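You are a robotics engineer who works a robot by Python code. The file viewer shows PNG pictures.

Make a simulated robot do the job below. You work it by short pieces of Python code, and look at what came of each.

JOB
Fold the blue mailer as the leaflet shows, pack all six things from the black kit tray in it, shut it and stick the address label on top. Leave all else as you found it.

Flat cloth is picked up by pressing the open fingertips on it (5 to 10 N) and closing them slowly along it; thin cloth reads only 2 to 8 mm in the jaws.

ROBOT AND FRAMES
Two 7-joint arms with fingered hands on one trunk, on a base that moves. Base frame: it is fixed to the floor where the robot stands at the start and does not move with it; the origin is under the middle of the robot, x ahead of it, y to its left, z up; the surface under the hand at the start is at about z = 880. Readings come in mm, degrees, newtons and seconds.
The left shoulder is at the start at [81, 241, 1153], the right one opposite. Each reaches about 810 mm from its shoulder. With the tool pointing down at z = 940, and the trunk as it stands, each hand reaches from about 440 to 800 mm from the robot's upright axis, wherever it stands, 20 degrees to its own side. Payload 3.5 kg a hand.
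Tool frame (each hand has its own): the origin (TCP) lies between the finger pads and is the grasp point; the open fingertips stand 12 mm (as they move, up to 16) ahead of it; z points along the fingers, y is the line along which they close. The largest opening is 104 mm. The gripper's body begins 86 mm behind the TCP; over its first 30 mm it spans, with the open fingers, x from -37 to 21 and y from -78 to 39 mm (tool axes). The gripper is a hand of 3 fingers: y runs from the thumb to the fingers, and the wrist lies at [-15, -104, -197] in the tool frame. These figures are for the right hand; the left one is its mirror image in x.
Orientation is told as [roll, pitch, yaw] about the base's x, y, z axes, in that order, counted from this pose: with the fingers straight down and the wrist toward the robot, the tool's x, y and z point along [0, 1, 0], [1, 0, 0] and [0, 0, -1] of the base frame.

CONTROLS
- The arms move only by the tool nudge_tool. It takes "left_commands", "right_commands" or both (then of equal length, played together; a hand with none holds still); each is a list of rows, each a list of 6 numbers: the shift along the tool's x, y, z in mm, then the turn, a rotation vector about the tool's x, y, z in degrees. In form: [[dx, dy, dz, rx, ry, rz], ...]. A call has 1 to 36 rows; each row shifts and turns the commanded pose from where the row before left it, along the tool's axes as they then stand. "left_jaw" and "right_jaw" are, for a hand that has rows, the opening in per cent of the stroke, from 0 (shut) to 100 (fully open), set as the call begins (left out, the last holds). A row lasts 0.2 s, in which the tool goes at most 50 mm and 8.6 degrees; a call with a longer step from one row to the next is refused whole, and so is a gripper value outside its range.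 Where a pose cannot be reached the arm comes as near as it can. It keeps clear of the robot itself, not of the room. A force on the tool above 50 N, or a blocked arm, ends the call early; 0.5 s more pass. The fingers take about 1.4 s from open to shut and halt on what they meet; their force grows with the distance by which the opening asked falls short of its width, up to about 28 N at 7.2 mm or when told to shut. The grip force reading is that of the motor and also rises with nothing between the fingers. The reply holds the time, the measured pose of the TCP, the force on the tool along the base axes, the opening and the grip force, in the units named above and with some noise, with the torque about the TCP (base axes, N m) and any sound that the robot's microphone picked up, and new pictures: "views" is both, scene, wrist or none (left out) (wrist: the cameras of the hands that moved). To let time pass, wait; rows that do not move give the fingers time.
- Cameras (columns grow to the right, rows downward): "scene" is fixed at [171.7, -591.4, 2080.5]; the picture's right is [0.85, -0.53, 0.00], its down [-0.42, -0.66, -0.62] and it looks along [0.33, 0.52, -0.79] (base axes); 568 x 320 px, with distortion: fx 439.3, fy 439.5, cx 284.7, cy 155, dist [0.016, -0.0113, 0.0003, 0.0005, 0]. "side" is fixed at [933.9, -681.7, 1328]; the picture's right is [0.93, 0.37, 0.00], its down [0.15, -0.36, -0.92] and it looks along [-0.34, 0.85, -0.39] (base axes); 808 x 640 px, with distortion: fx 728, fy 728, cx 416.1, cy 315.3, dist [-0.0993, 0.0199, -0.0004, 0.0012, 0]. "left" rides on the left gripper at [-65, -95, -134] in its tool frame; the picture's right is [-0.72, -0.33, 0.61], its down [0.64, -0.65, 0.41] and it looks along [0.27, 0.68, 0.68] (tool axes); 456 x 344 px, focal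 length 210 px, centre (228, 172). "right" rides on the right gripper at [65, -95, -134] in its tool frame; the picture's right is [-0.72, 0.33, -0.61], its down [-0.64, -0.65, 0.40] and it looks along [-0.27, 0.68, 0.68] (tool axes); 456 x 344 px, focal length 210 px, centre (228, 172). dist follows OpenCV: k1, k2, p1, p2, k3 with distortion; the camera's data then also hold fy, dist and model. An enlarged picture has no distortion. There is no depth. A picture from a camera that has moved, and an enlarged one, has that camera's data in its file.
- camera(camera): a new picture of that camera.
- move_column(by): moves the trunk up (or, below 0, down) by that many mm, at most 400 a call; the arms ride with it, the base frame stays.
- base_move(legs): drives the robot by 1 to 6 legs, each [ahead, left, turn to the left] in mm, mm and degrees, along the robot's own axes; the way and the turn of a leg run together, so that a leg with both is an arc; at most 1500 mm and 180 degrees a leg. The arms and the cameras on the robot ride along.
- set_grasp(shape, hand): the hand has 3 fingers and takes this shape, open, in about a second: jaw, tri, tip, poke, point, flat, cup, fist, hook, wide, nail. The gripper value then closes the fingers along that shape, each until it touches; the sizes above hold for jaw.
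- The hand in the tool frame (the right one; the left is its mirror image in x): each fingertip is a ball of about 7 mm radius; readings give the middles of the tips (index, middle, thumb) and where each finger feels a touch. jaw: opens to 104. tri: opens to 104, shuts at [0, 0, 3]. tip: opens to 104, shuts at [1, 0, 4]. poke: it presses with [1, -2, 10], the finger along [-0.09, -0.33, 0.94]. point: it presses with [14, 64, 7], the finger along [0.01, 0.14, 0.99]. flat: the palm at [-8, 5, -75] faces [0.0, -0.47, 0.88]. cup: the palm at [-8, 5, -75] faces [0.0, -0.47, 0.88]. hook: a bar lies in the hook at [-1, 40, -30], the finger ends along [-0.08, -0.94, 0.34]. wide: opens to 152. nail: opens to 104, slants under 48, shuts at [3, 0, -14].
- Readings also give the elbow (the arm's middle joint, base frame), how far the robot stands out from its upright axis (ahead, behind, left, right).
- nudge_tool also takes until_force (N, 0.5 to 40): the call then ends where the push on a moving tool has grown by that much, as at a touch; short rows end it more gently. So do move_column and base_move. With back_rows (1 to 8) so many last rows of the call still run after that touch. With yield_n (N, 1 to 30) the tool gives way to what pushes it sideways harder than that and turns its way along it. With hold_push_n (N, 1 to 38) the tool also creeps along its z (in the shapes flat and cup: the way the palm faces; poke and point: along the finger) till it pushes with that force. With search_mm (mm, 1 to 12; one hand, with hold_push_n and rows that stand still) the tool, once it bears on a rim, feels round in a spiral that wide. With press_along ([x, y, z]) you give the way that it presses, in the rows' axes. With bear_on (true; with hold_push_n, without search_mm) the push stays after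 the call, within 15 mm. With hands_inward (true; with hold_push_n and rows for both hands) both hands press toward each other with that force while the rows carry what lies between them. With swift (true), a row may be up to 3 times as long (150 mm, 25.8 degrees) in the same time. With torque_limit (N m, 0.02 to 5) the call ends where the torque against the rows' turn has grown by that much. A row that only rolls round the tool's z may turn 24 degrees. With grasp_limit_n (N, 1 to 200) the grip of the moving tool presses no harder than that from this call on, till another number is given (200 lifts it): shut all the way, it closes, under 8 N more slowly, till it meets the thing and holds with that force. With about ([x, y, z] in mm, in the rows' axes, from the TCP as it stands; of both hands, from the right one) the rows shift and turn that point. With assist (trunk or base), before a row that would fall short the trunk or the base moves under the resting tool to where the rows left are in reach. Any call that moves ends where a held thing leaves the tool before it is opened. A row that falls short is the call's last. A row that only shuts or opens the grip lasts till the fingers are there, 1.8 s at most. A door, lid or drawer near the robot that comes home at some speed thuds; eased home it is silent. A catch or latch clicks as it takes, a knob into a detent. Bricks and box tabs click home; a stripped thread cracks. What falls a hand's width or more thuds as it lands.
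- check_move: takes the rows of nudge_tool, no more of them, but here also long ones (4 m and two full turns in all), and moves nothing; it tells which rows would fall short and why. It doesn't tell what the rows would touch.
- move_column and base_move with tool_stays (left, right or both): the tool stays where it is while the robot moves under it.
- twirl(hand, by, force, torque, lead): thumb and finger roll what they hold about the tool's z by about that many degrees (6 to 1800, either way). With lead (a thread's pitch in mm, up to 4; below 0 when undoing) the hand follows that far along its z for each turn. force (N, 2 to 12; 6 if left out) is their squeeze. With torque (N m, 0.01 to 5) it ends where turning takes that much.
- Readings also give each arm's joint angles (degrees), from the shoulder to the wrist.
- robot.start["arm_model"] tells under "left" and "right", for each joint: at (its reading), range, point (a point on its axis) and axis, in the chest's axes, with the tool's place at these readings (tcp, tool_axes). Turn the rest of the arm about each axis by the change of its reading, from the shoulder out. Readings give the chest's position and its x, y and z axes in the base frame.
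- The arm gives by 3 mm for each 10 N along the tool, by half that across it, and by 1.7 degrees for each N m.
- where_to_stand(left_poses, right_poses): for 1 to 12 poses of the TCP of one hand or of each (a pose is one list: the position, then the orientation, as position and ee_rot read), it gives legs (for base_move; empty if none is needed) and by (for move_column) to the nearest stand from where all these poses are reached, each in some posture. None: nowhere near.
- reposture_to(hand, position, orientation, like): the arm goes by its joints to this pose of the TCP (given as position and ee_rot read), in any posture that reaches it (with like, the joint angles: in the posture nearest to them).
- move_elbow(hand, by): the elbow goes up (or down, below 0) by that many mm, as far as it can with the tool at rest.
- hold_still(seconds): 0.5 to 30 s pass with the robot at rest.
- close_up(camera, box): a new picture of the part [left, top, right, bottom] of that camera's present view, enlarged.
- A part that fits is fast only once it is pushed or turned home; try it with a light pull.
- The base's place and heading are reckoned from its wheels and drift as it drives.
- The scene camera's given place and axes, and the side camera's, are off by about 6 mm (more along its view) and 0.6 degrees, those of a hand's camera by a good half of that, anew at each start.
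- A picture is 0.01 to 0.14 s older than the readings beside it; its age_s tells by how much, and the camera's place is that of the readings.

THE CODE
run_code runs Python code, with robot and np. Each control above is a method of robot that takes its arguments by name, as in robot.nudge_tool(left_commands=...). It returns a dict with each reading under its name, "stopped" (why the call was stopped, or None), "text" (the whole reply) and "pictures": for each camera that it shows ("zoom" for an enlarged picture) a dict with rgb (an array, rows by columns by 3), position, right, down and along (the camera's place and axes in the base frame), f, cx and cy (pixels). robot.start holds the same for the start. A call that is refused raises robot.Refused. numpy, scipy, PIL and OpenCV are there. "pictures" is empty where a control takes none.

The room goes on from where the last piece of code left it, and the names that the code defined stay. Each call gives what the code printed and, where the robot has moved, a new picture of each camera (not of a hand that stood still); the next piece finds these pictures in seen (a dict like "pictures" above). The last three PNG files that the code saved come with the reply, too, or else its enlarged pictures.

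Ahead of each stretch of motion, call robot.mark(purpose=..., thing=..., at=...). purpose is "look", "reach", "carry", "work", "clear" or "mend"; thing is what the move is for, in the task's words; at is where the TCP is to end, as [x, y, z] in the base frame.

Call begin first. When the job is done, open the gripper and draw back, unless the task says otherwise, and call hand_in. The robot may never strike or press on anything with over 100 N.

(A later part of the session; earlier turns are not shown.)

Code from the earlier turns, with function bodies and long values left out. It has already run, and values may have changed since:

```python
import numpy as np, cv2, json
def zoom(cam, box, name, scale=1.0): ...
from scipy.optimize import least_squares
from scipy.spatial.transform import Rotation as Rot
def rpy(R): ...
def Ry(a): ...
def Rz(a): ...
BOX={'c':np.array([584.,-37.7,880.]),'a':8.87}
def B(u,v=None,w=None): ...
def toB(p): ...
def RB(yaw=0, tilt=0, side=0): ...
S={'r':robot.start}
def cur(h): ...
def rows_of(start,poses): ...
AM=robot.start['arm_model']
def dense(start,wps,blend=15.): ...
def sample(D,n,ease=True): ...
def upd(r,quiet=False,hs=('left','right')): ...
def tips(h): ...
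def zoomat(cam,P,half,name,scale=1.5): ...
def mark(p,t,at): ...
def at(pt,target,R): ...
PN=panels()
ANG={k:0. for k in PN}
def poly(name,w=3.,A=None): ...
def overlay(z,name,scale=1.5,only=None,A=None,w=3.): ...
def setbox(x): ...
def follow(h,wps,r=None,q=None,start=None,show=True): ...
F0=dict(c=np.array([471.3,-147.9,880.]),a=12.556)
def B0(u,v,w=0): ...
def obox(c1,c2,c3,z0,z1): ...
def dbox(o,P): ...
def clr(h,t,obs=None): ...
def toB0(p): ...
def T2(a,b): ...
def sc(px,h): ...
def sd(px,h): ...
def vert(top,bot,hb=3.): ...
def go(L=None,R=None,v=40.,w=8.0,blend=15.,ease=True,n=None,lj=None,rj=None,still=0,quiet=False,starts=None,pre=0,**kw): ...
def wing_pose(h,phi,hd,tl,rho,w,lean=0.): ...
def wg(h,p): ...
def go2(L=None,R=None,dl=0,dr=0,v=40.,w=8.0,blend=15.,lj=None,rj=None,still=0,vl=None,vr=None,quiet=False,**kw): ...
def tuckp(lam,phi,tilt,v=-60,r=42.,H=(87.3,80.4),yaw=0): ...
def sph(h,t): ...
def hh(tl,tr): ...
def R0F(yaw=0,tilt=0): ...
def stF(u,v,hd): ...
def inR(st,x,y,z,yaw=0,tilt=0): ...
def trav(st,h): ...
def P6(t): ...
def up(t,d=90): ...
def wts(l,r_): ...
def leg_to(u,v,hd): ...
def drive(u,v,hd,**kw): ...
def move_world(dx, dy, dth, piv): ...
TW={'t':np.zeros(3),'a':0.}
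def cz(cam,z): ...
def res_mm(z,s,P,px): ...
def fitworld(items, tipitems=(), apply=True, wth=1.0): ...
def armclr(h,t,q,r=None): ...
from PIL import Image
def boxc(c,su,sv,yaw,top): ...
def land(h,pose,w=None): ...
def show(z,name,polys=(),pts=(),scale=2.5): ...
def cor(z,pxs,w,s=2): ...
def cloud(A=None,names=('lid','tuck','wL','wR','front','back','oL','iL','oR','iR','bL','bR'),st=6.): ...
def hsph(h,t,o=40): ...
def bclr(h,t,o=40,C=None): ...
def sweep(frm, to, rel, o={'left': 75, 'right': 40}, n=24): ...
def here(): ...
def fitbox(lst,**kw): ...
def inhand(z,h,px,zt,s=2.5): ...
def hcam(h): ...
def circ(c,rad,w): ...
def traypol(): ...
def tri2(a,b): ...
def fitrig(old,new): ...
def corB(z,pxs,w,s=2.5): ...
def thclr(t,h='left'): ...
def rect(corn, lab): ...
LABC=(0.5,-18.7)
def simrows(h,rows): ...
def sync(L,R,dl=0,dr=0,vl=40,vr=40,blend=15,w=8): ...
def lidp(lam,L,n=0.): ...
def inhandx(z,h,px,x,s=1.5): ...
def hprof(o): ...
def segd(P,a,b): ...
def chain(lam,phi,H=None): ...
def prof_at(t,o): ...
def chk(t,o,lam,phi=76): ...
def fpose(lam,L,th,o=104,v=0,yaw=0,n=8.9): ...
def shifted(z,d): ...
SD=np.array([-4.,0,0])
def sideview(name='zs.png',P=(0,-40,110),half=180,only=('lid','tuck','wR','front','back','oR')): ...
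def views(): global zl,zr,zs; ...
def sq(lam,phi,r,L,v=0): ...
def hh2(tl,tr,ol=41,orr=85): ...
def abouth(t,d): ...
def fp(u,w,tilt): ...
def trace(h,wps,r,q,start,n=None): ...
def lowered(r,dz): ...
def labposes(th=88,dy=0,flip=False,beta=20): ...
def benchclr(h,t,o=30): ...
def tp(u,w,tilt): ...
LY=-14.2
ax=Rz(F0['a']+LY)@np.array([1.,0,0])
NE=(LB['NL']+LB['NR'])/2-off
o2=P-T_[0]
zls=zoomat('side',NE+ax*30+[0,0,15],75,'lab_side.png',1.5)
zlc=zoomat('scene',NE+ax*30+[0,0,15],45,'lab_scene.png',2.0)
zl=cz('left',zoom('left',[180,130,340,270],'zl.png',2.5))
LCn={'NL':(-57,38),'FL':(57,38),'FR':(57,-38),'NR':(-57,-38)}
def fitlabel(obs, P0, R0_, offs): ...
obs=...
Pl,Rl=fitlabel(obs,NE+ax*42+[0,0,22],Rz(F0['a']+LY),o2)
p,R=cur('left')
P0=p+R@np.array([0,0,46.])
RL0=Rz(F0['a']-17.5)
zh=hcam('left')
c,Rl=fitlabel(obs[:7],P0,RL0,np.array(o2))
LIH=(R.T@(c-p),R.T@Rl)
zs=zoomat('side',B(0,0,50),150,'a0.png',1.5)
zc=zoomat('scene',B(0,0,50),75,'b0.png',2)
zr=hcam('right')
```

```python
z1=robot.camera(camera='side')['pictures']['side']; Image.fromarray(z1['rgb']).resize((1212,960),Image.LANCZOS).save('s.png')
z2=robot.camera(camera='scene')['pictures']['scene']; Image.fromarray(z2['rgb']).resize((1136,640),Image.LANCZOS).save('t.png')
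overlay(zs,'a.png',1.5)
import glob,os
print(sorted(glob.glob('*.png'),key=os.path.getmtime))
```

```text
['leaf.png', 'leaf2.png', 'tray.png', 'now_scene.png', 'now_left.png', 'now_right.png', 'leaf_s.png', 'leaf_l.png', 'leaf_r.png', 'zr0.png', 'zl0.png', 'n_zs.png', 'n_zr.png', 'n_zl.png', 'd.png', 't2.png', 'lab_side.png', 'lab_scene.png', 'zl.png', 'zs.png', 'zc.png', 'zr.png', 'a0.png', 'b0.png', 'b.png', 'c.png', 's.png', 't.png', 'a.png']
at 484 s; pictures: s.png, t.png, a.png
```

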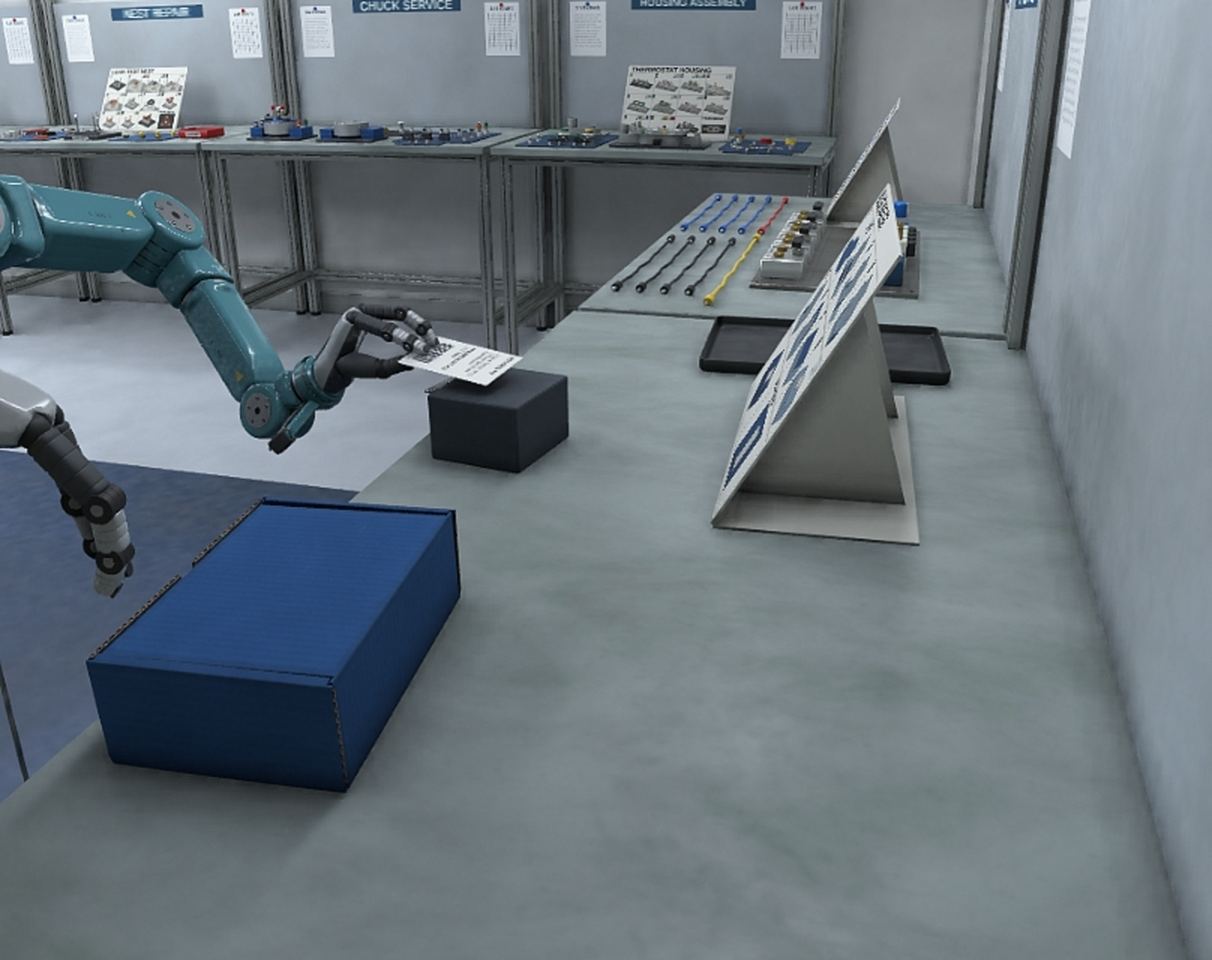

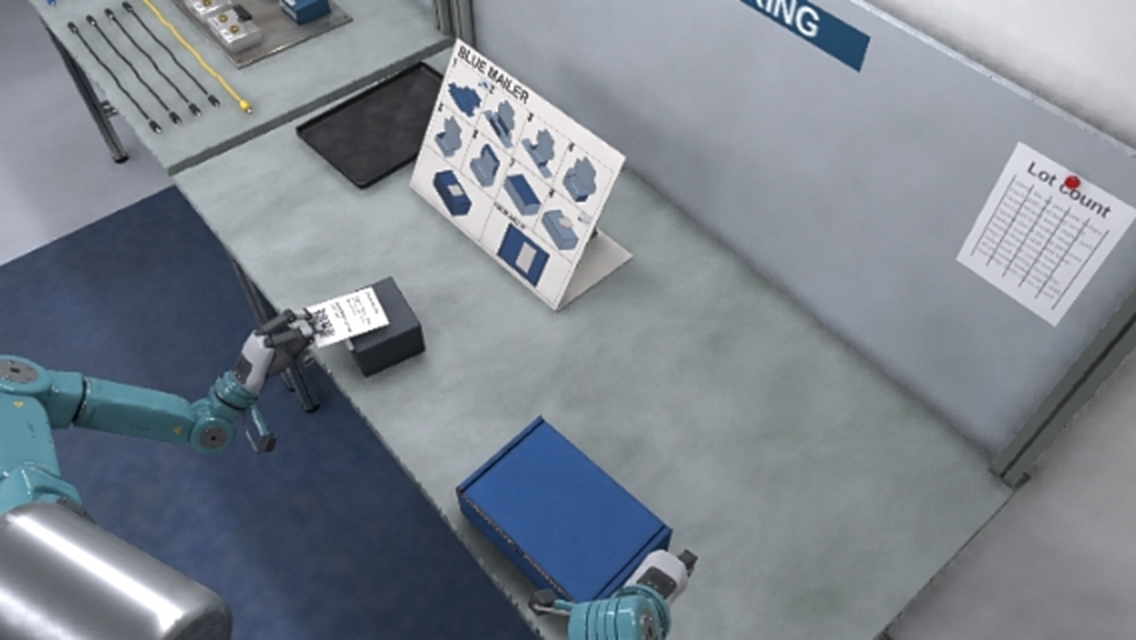

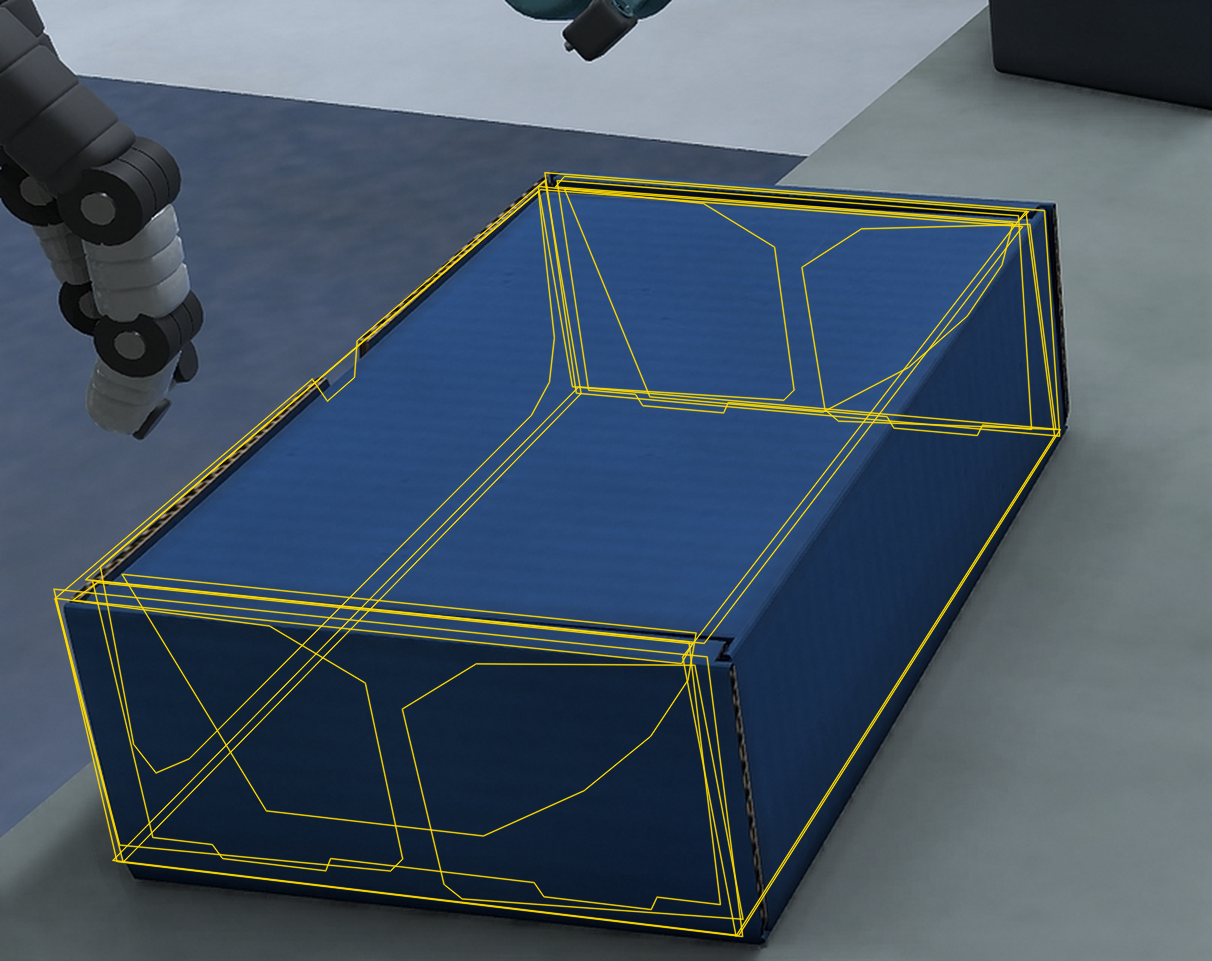

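```python
bobs=[(zs,1.5,(-1,-1,1),(64,603)),(zs,1.5,(-1,-1,0),(135,878)),(zs,1.5,(1,-1,1),(736,664)),(zs,1.5,(1,-1,0),(765,942)),(zs,1.5,(1,1,1),(1056,205)),(zs,1.5,(1,1,0),(1069,427)),(zs,1.5,(-1,1,1),(548,174)),
      (zc,2,(-1,1,1),(173,207)),(zc,2,(-1,1,0),(195,298)),(zc,2,(1,-1,1),(993,357))]
def fitouter(bobs):
    def f(x):
        out=[]
        for z,s,k,px in bobs:
            P=np.array([x[0],x[1],880+x[6]])+Rz(x[2])@np.array([k[0]*x[3],k[1]*x[4],k[2]*x[5]])
            out+=list(res_mm(z,s,P,np.array(px,float)))
        return np.array(out)
    o=least_squares(f,[*BOX['c'][:2],BOX['a'],83,126,81,0]); print('res',o.fun.round(1)); print('dims',o.x[3:].round(1),'centre in B',toB([o.x[0],o.x[1],880]).round(1),'dyaw',round(o.x[2]-BOX['a'],2)); return o.x
xb=fitouter(bobs)
print(corB(zr,[(474,350),(212,575),(241,528)],81),corB(zr,[(212,575)],0))
print(TW, F0)
```

```text
res [ 0.5  0.6 -1.6 -0.3 -0.5  0.3  0.7  0.2 -0.6  0.  -0.1  0.1  0.8 -0.6  0.8 -0.4 -0.4  0.5 -0.5 -0.9]
dims [ 82.9 126.6  78.7   1.4] centre in B [3.9 0.5 0. ] dyaw 1.3
[[  82.4 -126.4   81. ]
 [-100.7 -129.4   81. ]
 [ -82.1 -122.6   81. ]] [[ -81.6 -124.4    0. ]]
{'t': array([-11.8,  -1.7,   0. ]), 'a': np.float64(-3.7345083135064887)} {'c': array([ 448.9, -179.9,  880. ]), 'a': np.float64(8.821491686493513)}
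at 484 s; pictures: none, as the robot has not moved
```

View /leaf_l.png

```text
The path /leaf_l.png does not exist. Please provide a valid path.
```

```python
setbox(xb[:3]); print(BOX, os.getcwd())
zq=zoom('scene',[205,78,310,137+8],'leafz.png',2)
```

```text
box [438.91, -179.97, 9.73]
{'c': array([ 438.9, -180. ,  880. ]), 'a': 9.727754060567264} /workdir/runs/start0
at 484 s; pictures: leafz.png
```

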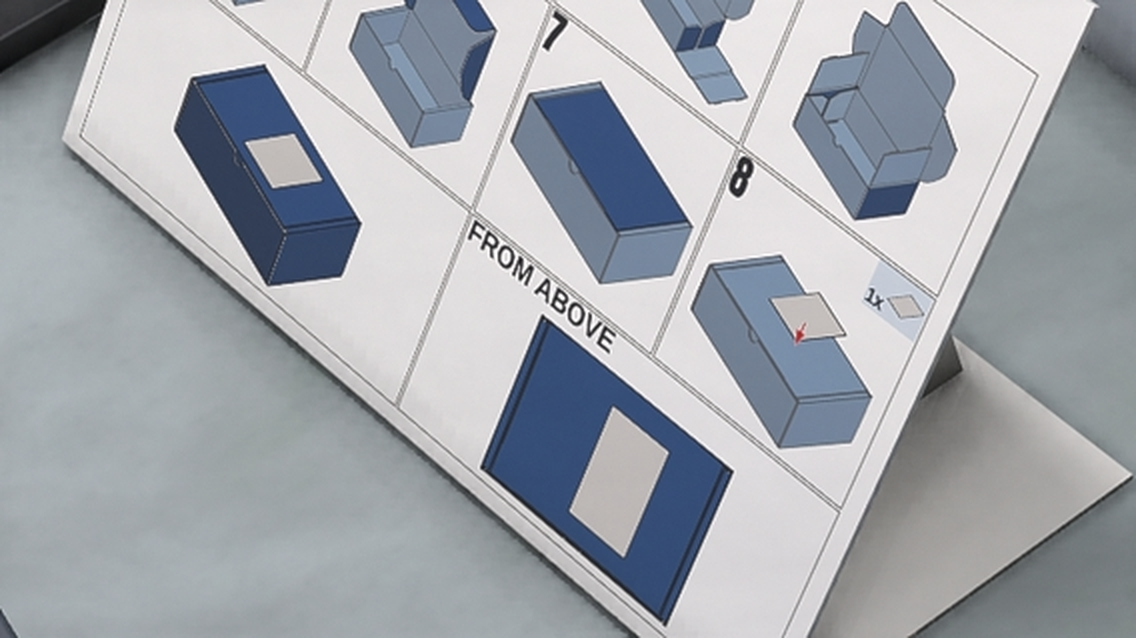

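```python
def placepose(beta=20,wf=81.5,off=np.zeros(3),LIH_=None):
    LI=LIH_ or LIH
    Rl=Rz(BOX['a'])@Ry(beta)
    c=B(LABC[0]+57,LABC[1],wf)-Rl[:,0]*57-off
    Rh=Rl@LI[1].T
    return (c-Rh@LI[0],Rh)
print((Rz(0)@Ry(20))[:,0])
def boxclr(h,t,o):
    P,rr=hsph(h,t,o); Q=toB(P); d=np.linalg.norm(np.maximum(np.abs(Q-[0,0,40.5])-[83,127,40.5],0),axis=1)-rr; return d.min().round(1),int(d.argmin()),Q[d.argmin()].round(0)
for beta in (16,18,20,23,26):
    t=placepose(beta); print(beta,toB(t[0]).round(1),rpy(Rz(-BOX['a'])@t[1]),boxclr('left',t,0),boxclr('left',t,12),benchclr('left',t,0))
pl=placepose(20); hov=(pl[0]+Rz(BOX['a'])@[-6,0,22],pl[1])
st=cur('left')
Rmid=(Rot.from_matrix(st[1])*Rot.from_rotvec(0.6*Rot.from_matrix(st[1].T@pl[1]).as_rotvec())).as_matrix()
via=(B0(-85,230,168),Rmid)
via2=(hov[0]+Rz(BOX['a'])@[-6,50,22],pl[1])
pathL=[via,via2,hov]
ps=sample(dense(st,pathL,25),24)
for t in ps[::2]+[ps[-1]]:
    c_=t[0]+t[1]@LIH[0]; Rl_=t[1]@LIH[1]; cs=toB([c_+Rl_@np.array([*LCn[k],0]) for k in LCn])
    print(toB(t[0]).round(0),'lab minw',cs[:,2].min().round(0),'v',cs[:,1].min().round(0),cs[:,1].max().round(0),boxclr('left',t,0)[0],benchclr('left',t,0))
r=robot.check_move(left_commands=rows_of(st,ps+[pl,(pl[0]-pl[1][:,2]*40,pl[1])])); print(r['text'])
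follow('left',pathL+[pl])
PK=np.array([1,-2,10.]); PD=np.array([-0.09,-0.33,0.94])
for yaw in (30,45,60,75,90):
  for tilt in (0,10,19):
    Rr=RB(yaw,tilt); t=at(PK,B(LABC[0]+48,LABC[1],85),Rr)
    print(yaw,tilt,'hh',hh2(pl,t,0,0),'finger dir',toB(BOX['c']+Rr@PD).round(2),follow('right',[t],show=False))
```

```text
[ 0.9  0.  -0.3]
16 [-43.6 -18.8 112.8] [-17.9 -74.4  31.4] (np.float64(5.4), 17, array([-85., -30.,  99.])) (np.float64(2.4), 17, array([-86., -31.,  96.])) 61
18 [-42.4 -18.8 116.3] [-14.4 -72.7  28. ] (np.float64(10.3), 17, array([-84., -30., 104.])) (np.float64(7.2), 17, array([-85., -31., 101.])) 68
20 [-41.1 -18.8 119.8] [-11.5 -70.9  25.3] (np.float64(15.2), 17, array([-83., -30., 109.])) (np.float64(12.1), 17, array([-84., -31., 106.])) 74
23 [-39.  -18.8 124.9] [ -8.1 -68.2  22.1] (np.float64(22.6), 17, array([-82., -30., 117.])) (np.float64(19.5), 17, array([-83., -31., 113.])) 84
26 [-36.6 -18.8 129.9] [ -5.4 -65.4  19.6] (np.float64(29.8), 17, array([-80., -30., 124.])) (np.float64(26.3), 16, array([-58., -25., 117.])) 94
[-54. 472. 107.] lab minw 90.0 v 407.0 511.0 290.5 74
[-57. 433. 117.] lab minw 98.0 v 370.0 472.0 251.4 84
[-60. 389. 128.] lab minw 107.0 v 329.0 428.0 208.7 95
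[-63. 344. 139.] lab minw 116.0 v 287.0 383.0 169.7 107
[-67. 299. 150.] lab minw 125.0 v 245.0 338.0 137.0 119
[-69. 254. 161.] lab minw 133.0 v 203.0 293.0 115.9 126
[-69. 209. 167.] lab minw 137.0 v 161.0 248.0 94.5 129
[-65. 163. 167.] lab minw 134.0 v 118.0 202.0 67.9 125
[-61. 117. 166.] lab minw 131.0 v 74.0 155.0 61.7 121
[-57.  71. 164.] lab minw 128.0 v 31.0 109.0 60.6 119
[-52.  26. 159.] lab minw 121.0 v -12.0 64.0 54.8 113
[-48. -11. 145.] lab minw 107.0 v -49.0 27.0 40.9 99
[-47. -19. 142.] lab minw 103.0 v -57.0 19.0 37.6 96
every row is in reach
left fingertips at the last pose, as now bent (base frame): [[372.0, -228.0, 1011.0], [366.0, -208.0, 1012.0], [367.0, -221.0, 1003.0]]
   left [38, 39, -62, 133, -69, -82, 80] err 0.0 margin 11 elbowB [-355.  483.   53.]
   left [44, -7, -65, 97, -78, -88, 68] err 0.0 margin 14 elbowB [-325.  245.   29.]
   left [49, -14, -70, 82, -77, -92, 76] err 0.0 margin 9 elbowB [-318.  208.   50.]
   left [49, -14, -72, 78, -76, -92, 81] err 0.0 margin 9 elbowB [-318.  210.   49.]
30 0 hh 17 finger dir [-0.2 -0.2 -0.9] (array([ 99.2,  21.2, -83.2,  71.1,  76.4, -60.3,  17.8]), np.float64(4.864803661843568e-06))
30 10 hh -8 finger dir [-0.1 -0.2 -1. ] (array([ 96.4,  28.3, -83.4,  82.9,  67.2, -50.7,  26.2]), np.float64(3.761372949309732e-06))
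30 19 hh -25 finger dir [ 0.  -0.1 -1. ] (array([ 93.1,  33.4, -83.5,  90.9,  55.8, -42.5,  34.9]), np.float64(5.131723240476405e-06))
45 0 hh 18 finger dir [-0.2 -0.3 -0.9] (array([ 97.8,  20. , -79.9,  64. ,  87.9, -60.5,  -6.6]), np.float64(1.3093093922170839e-05))
45 10 hh 3 finger dir [-0.1 -0.2 -1. ] (array([ 94.3,  27.5, -79.2,  74.9,  85.5, -49.5,  -3.6]), np.float64(9.025735710020238e-06))
45 19 hh 1 finger dir [ 0.1 -0.1 -1. ] (array([ 91.1,  33.1, -79.4,  82. ,  83.4, -38.5,  -2.1]), np.float64(2.243349395259242e-05))
60 0 hh 33 finger dir [-0.1 -0.3 -0.9] (array([ 96.9,  16.1, -76.2,  52.9,  98. , -65.9, -31.1]), np.float64(4.3162233958132955e-05))
60 10 hh 31 finger dir [-0.  -0.2 -1. ] (array([ 92.4,  23.3, -73.4,  62.6, 100.6, -57.1, -32.3]), np.float64(2.057828443050653e-05))
60 19 hh 36 finger dir [ 0.1 -0.1 -1. ] (array([ 87.5,  28.2, -70.4,  68.4, 104.4, -49.4, -36.4]), np.float64(2.238003697239066e-05))
75 0 hh 55 finger dir [ 0.  -0.3 -0.9] (array([ 97.9,   8.2, -73. ,  34.8, 105.1, -75.7, -55.8]), np.float64(0.0008829169578814191))
75 10 hh 52 finger dir [ 0.1 -0.2 -1. ] (array([ 93.1,  15. , -68.5,  43.5, 109.5, -70.5, -57.5]), np.float64(0.00015522931641242827))
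75 19 hh 52 finger dir [ 0.1 -0.  -1. ] (array([ 88.3,  19. , -63.9,  47.7, 114.1, -66.9, -61.6]), np.float64(9.446741966648086e-05))
90 0 hh 59 finger dir [ 0.1 -0.3 -0.9] (array([101.2,  -3.4, -72. ,   9.4, 108.9, -86.2, -81.4]), np.float64(9.943795784915345))
90 10 hh 61 finger dir [ 0.1 -0.2 -1. ] (array([ 98.6,   0.3, -66.5,  10.7, 113.3, -86.1, -84.8]), np.float64(8.841541459434216))
90 19 hh 64 finger dir [ 0.1 -0.  -1. ] (array([ 96.1,   2.4, -61.4,   9.9, 117.2, -86.7, -88.7]), np.float64(9.414218985099588))
at 484 s; pictures: scene, side
```

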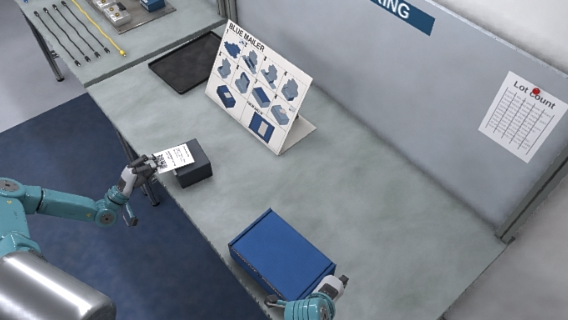

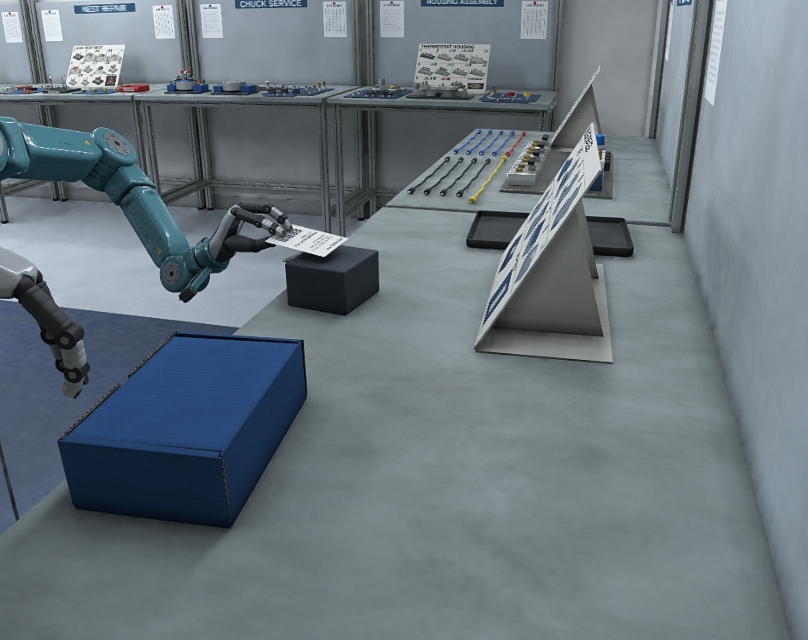

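```python
pl=placepose(19.5); hov=(pl[0]+Rz(BOX['a'])@[-3,0,18],pl[1]); via2=(hov[0]+Rz(BOX['a'])@[-6,50,22],pl[1])
pathL=[via,via2,hov]
print('hh',min(hh2(t,cur('right'),0,96) for t in sample(dense(st,pathL,25),24)))
mark('carry','address label',pl[0])
r=go(L=pathL,v=32,w=6,blend=25)
zls=zoomat('side',B(0,-19,112),85,'a.png',1.5)
zlc=zoomat('scene',B(0,-19,112),50,'b.png',2)
zr=hcam('right'); show(zr,'c.png',scale=2.5)
```

```text
hh 102
t 488.4 stopped: None
  left B [-45.7 -18.3 135.1] rpyB [-12.4 -71.7  25.8] F_B [-0.1  0.5 -0.4] w 0.1 g 16.6 q [57, -12, -80, 80, -66, -100, 81]
   | left_touch: [[-7.7, -2.4, 2.2], [10.8, -0.9, 2.4], [-1.1, -2.2, 3.7]]
   | left joints allow a turn about the tool's z of: [210.0, -30.0]
   | stops so far: 1, the hardest at 52 N
at 488 s; pictures: scene, left, side, a.png, b.png, c.png
```

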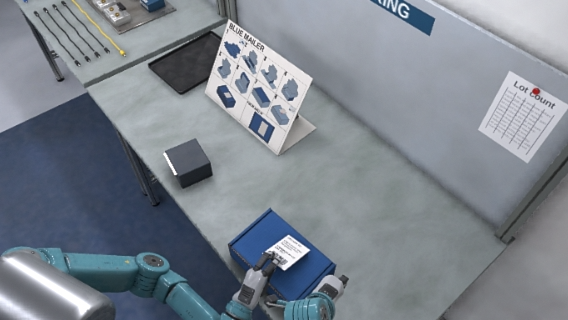

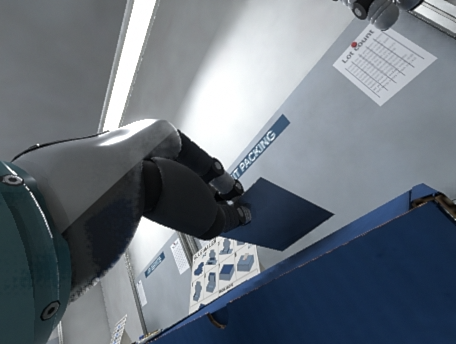

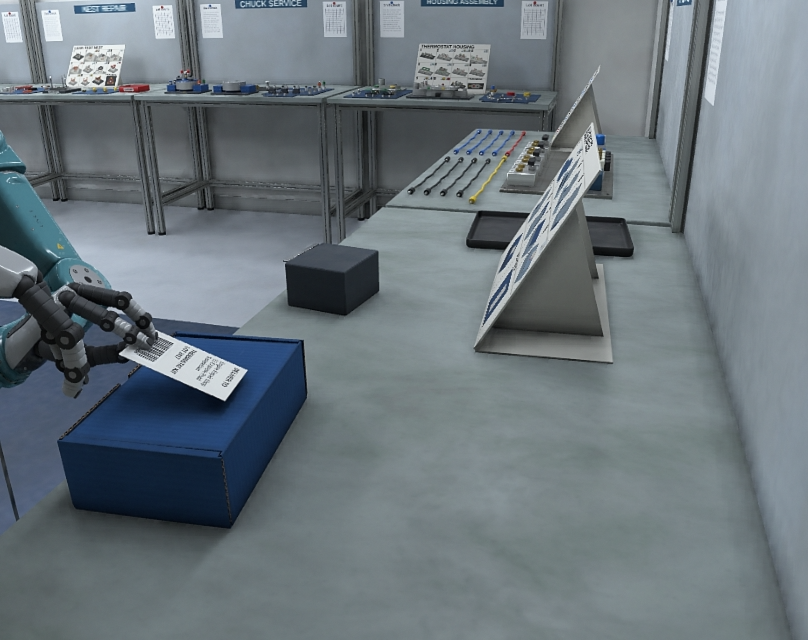

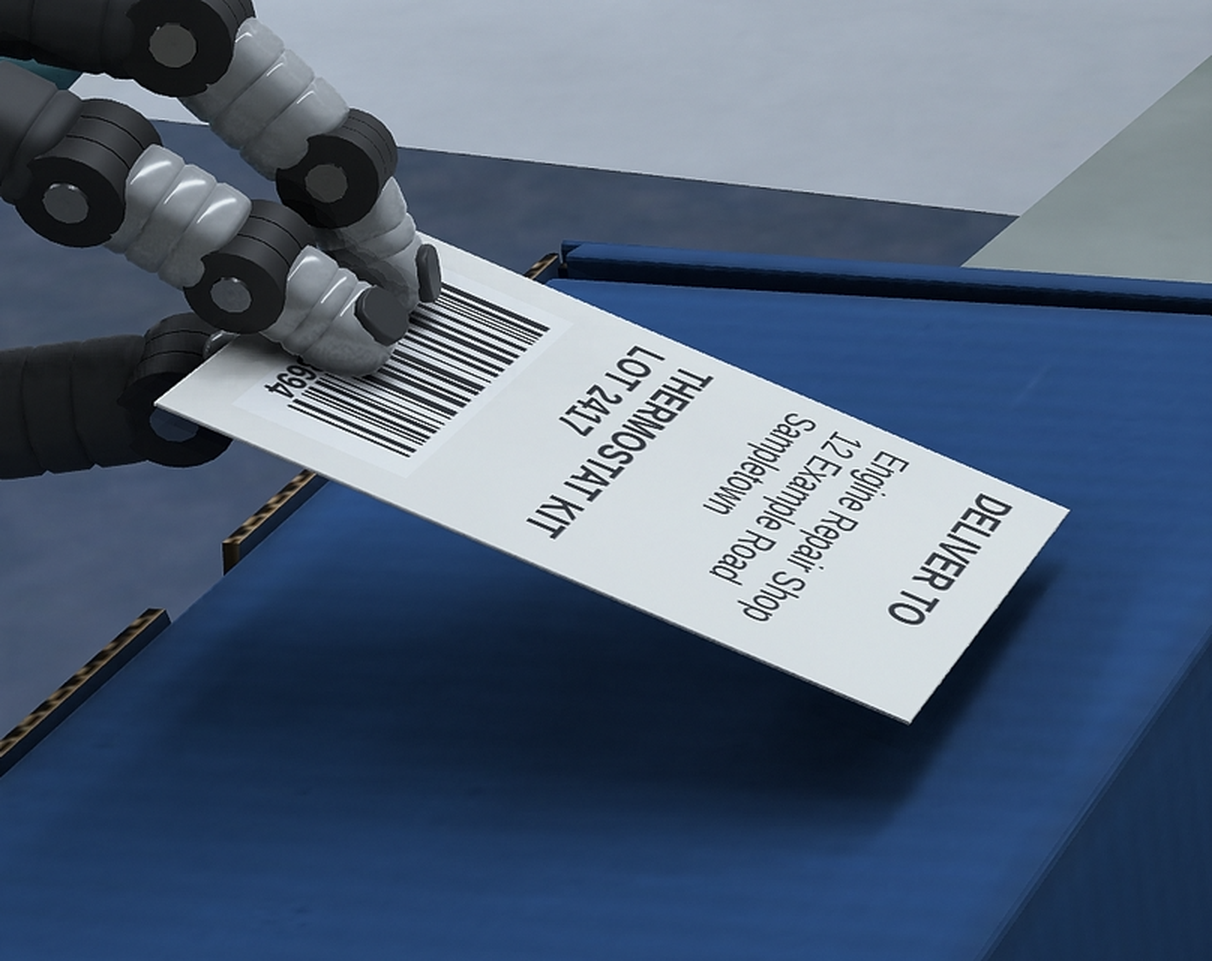

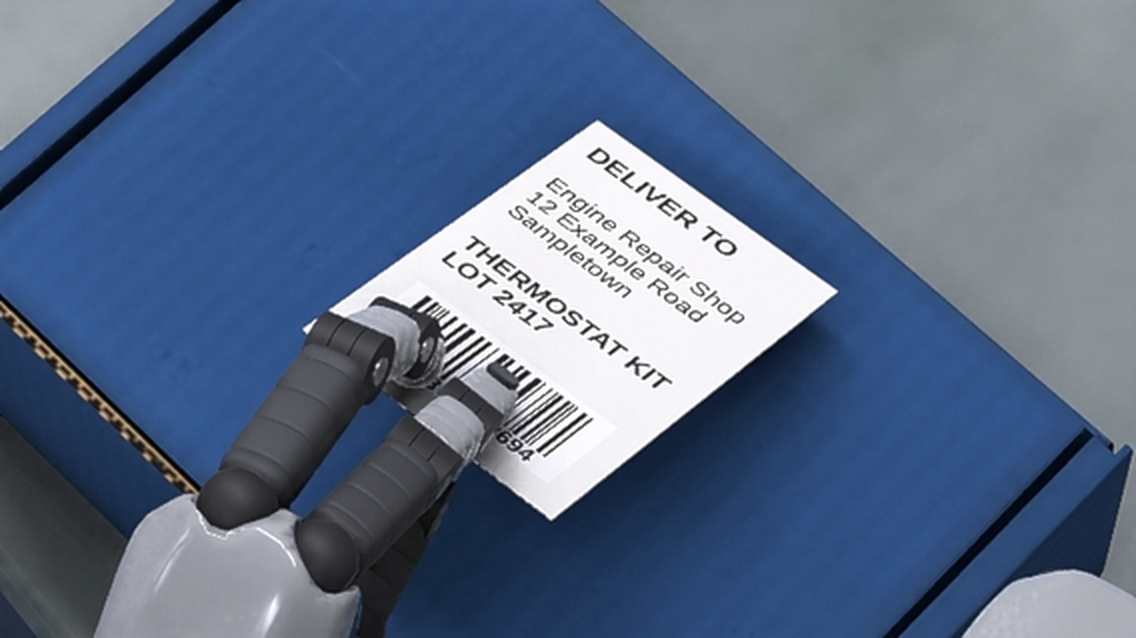

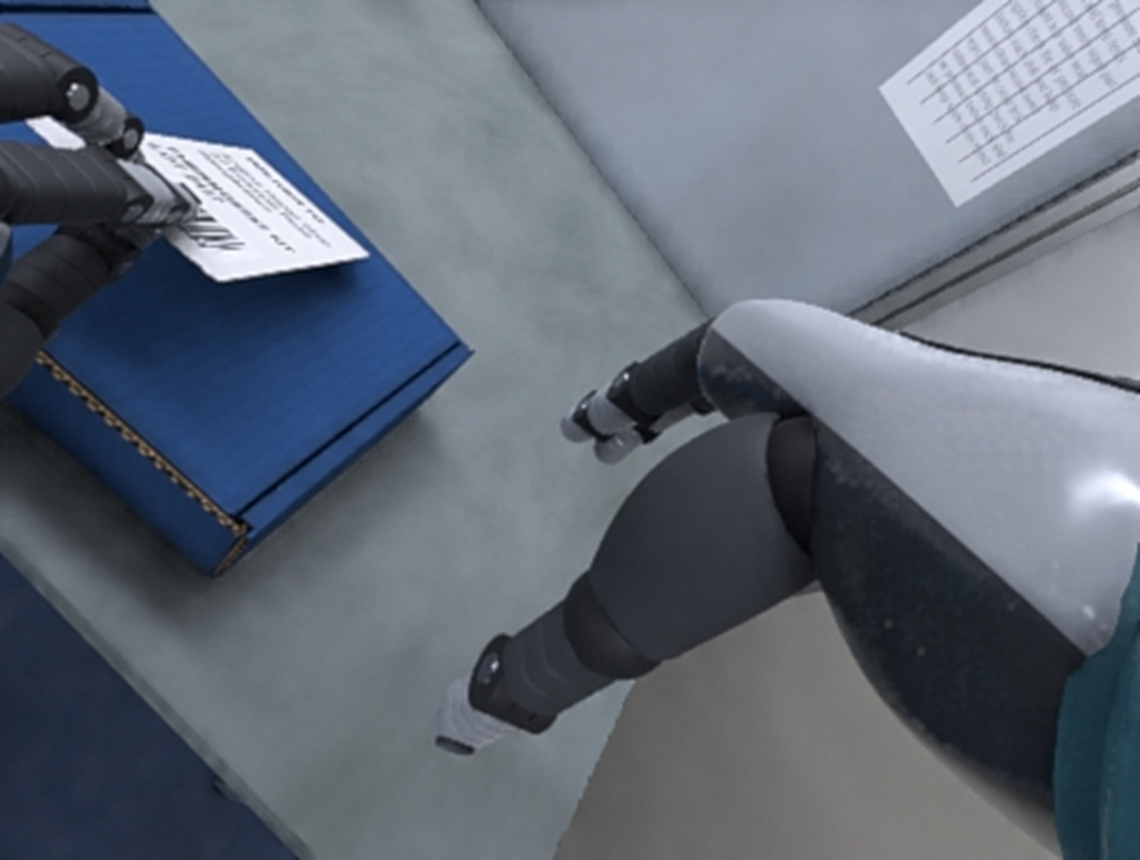

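```python
obs2=[(zls,1.5,'NR',(154,404),1),(zls,1.5,'FR',(911,721),1),(zls,1.5,'FL',(1069,511),1),
      (zlc,2,'NL',(303,330),1),(zlc,2,'FL',(598,121),1),(zlc,2,'FR',(838,291),1),(zlc,2,'NR',(552,520),1)]
p,R=cur('left')
c,Rl=fitlabel(obs2,p+R@LIH[0],R@LIH[1],np.zeros(3))
print('centre',toB(c).round(1),'rpy',Rot.from_matrix(Rz(-BOX['a'])@Rl).as_euler('xyz',degrees=True).round(1),'expected',toB(p+R@LIH[0]).round(1))
for k in LCn: print(k,toB(c+Rl@np.array([*LCn[k],0])).round(1))
obs3=[(zr,2.5,'NL',(26,121),0),(zr,2.5,'FL',(249,149),0),(zr,2.5,'FR',(370,256),0),(zr,2.5,'NR',(218,282),0)]
print('right cam res',[np.round(res_mm(z,s,c+Rl@np.array([*LCn[k],0])+Rz(BOX['a'])@[-4,0,0],np.array(px,float)),1) for z,s,k,px,_ in obs3])
print(AM['left']['range'], S['r']['left_fingertips'], S['r']['chest_position'] if 'chest_position' in S['r'] else list(S['r'].keys()))
LIH2=(R.T@(c-p),R.T@Rl)
for beta in (18,19.5,21):
    t=placepose(beta,81.5,LIH_=LIH2); print(beta,toB(t[0]).round(1),rpy(Rz(-BOX['a'])@t[1]),boxclr('left',t,0),boxclr('left',t,12))
    print(robot.check_move(left_commands=rows_of(cur('left'),sample(dense(cur('left'),[t],0),4)+[(t[0]-t[1][:,2]*40,t[1])]))['text'])
```

```text
res [-0.4  0.2 -0.2  0.1 -0.1  0.2  0.1 -0.   0.  -0.2 -0.1 -0.3 -0.  -0.4]
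centre [  2.3 -17.8 114.6] rpy [-4.6 22.8  2.4] expected [ -0.3 -18.4 117. ]
NL [-52.9  17.8 133.9]
FL [52.1 22.1 89.7]
FR [ 57.6 -53.5  95.3]
NR [-47.4 -57.8 139.5]
right cam res [array([-4.1, -0.7]), array([-0.5,  0.6]), array([-0.9, -1.4]), array([1. , 0.4])]
[[-66.0, 170.0], [-23.0, 147.0], [-147.0, 147.0], [2.0, 144.0], [-164.0, 164.0], [-115.0, 115.0], [-172.0, 172.0]] [[-7.7, 2.7, 3.8], [11.5, 4.0, 4.1], [-0.8, -6.6, 1.4]] ['stopped', 'text', 'time', 'left_position', 'left_ee_rot', 'left_contact_force', 'left_moment', 'left_gripper_width', 'left_grasp_force', 'left_shape', 'left_fingertips', 'left_touch', 'left_joint angles', 'left_elbow', 'right_position', 'right_ee_rot', 'right_contact_force', 'right_moment', 'right_gripper_width', 'right_grasp_force', 'right_shape', 'right_fingertips', 'right_joint angles', 'right_elbow', "left joints allow a turn about the tool's z of", 'trunk travel left (down, up)', 'robot x, y, heading', 'stands out', 'chest position', 'chest axes', 'stops so far', 'pictures']
18 [-46.2 -17.2 115.6] [ -2.5 -77.6  12.2] (np.float64(6.9), 17, array([-88., -25., 100.])) (np.float64(4.0), 17, array([-89., -25.,  97.]))
every row is in reach
left fingertips at the last pose, as now bent (base frame): [[366.0, -224.0, 1005.0], [360.0, -206.0, 1007.0], [360.0, -219.0, 997.0]]
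19.5 [-45.3 -17.2 118.3] [ -1.1 -76.1  10.9] (np.float64(10.5), 17, array([-87., -25., 104.])) (np.float64(7.5), 17, array([-88., -25., 101.]))
every row is in reach
left fingertips at the last pose, as now bent (base frame): [[367.0, -224.0, 1009.0], [361.0, -205.0, 1011.0], [361.0, -218.0, 1001.0]]
21 [-44.3 -17.2 121. ] [ -0.1 -74.7   9.9] (np.float64(14.1), 17, array([-87., -25., 108.])) (np.float64(11.1), 17, array([-88., -25., 105.]))
every row is in reach
left fingertips at the last pose, as now bent (base frame): [[369.0, -223.0, 1013.0], [363.0, -205.0, 1015.0], [362.0, -218.0, 1005.0]]
at 488 s; pictures: scene, side
```

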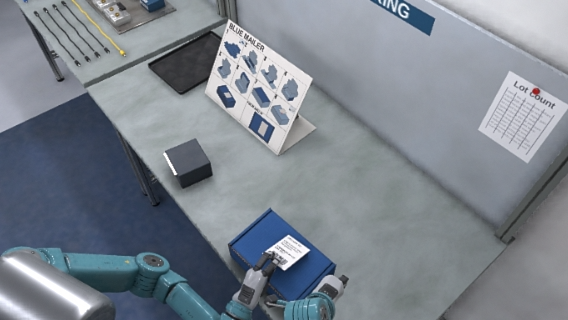

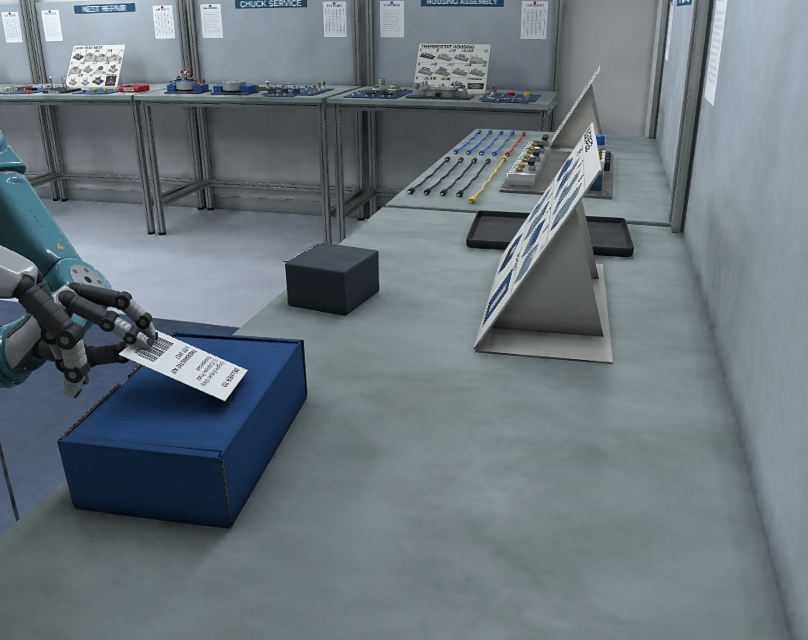

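```python
pl=placepose(21,82.0,LIH_=LIH2)
RP=RB(66,12)
pin=at(PK,B(LABC[0]+48-3.5,LABC[1],84.5),RP); prepin=up(pin,14)
viaR=(B(35,-105,165),RB(50,10))
psR=sample(dense(cur('right'),[viaR,prepin],25),14); psL=sample(dense(cur('left'),[pl],0),14)
print('hh',[hh2(a,b,0,0) for a,b in zip(psL,psR)], hh2(pl,pin,12,0))
ck=robot.check_move(right_commands=rows_of(cur('right'),psR+[pin])); print(ck['text'])
if 'every row is in reach' in ck['text']:
    mark('reach','address label',pin[0])
    upd(robot.set_grasp(shape='poke',hand='right'),hs=['right']); print(S['r']['right_fingertips'],S['r']['left_fingertips'])
    r=go(L=[pl],R=[viaR,prepin],v=30,w=7,blend=25)
    print(S['r']['right_fingertips'],S['r']['left_fingertips'])
    zls=zoomat('side',B(0,-19,105),85,'a.png',1.5)
    zlc=zoomat('scene',B(0,-19,105),50,'b.png',2)
    zr=hcam('right'); show(zr,'c.png',scale=2.5)
```

```text
hh [126, 123, 121, 115, 108, 102, 98, 95, 90, 81, 70, 64, 57, 53] 43
every row is in reach
right fingertips at the last pose, as now bent (base frame): [[497.0, -139.0, 981.0], [513.0, -141.0, 982.0], [476.0, -242.0, 960.0]]
t 490.0 stopped: None
  right B [ -66.1 -194.8  185.8] rpyB [-0.3 -0.5  6.7] F_B [-0.6  0.1  0. ] w 0.0 g 0.0 q [110, 56, -80, 108, 76, -77, 42]
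   | left_touch: [[-1.9, 0.4, 3.7], [8.6, -1.6, 1.8], [-0.6, -1.1, 3.1]]
   | stops so far: 1, the hardest at 52 N
[[1.4, 5.9, 4.7], [-9.3, -2.8, -45.0], [12.3, 1.1, -38.9]] [[-1.5, 3.3, 3.8], [10.5, 2.0, 3.5], [-3.5, -5.6, 2.5]]
t 493.3 stopped: None
  left B [-45.9 -17.4 122. ] rpyB [  1.  -74.9   9.1] F_B [0.5 0.7 0.2] w 0.1 g 16.0 q [59, -7, -86, 82, -64, -99, 83]
  right B [ 47.5 -19.4 108.8] rpyB [  0.2 -12.2  65.8] F_B [ 1.3 -1.4  0.4] w 0.0 g 0.1 q [92, 22, -70, 58, 106, -62, -42]
   | left_touch: [[-5.0, -0.3, 4.0], [11.3, -2.1, 2.8], [-0.3, -1.8, 2.6]]
   | left joints allow a turn about the tool's z of: [210.0, -30.0]
   | right joints allow a turn about the tool's z of: [150.0, -20.0]
   | stops so far: 1, the hardest at 52 N
[[2.8, 1.3, 3.2], [-9.0, -3.6, -46.7], [6.2, -3.1, -41.4]] [[-4.6, 4.1, 3.7], [11.6, 3.4, 3.8], [-1.1, -5.8, 1.6]]
at 493 s; pictures: scene, right, left, side, a.png, b.png, c.png
```

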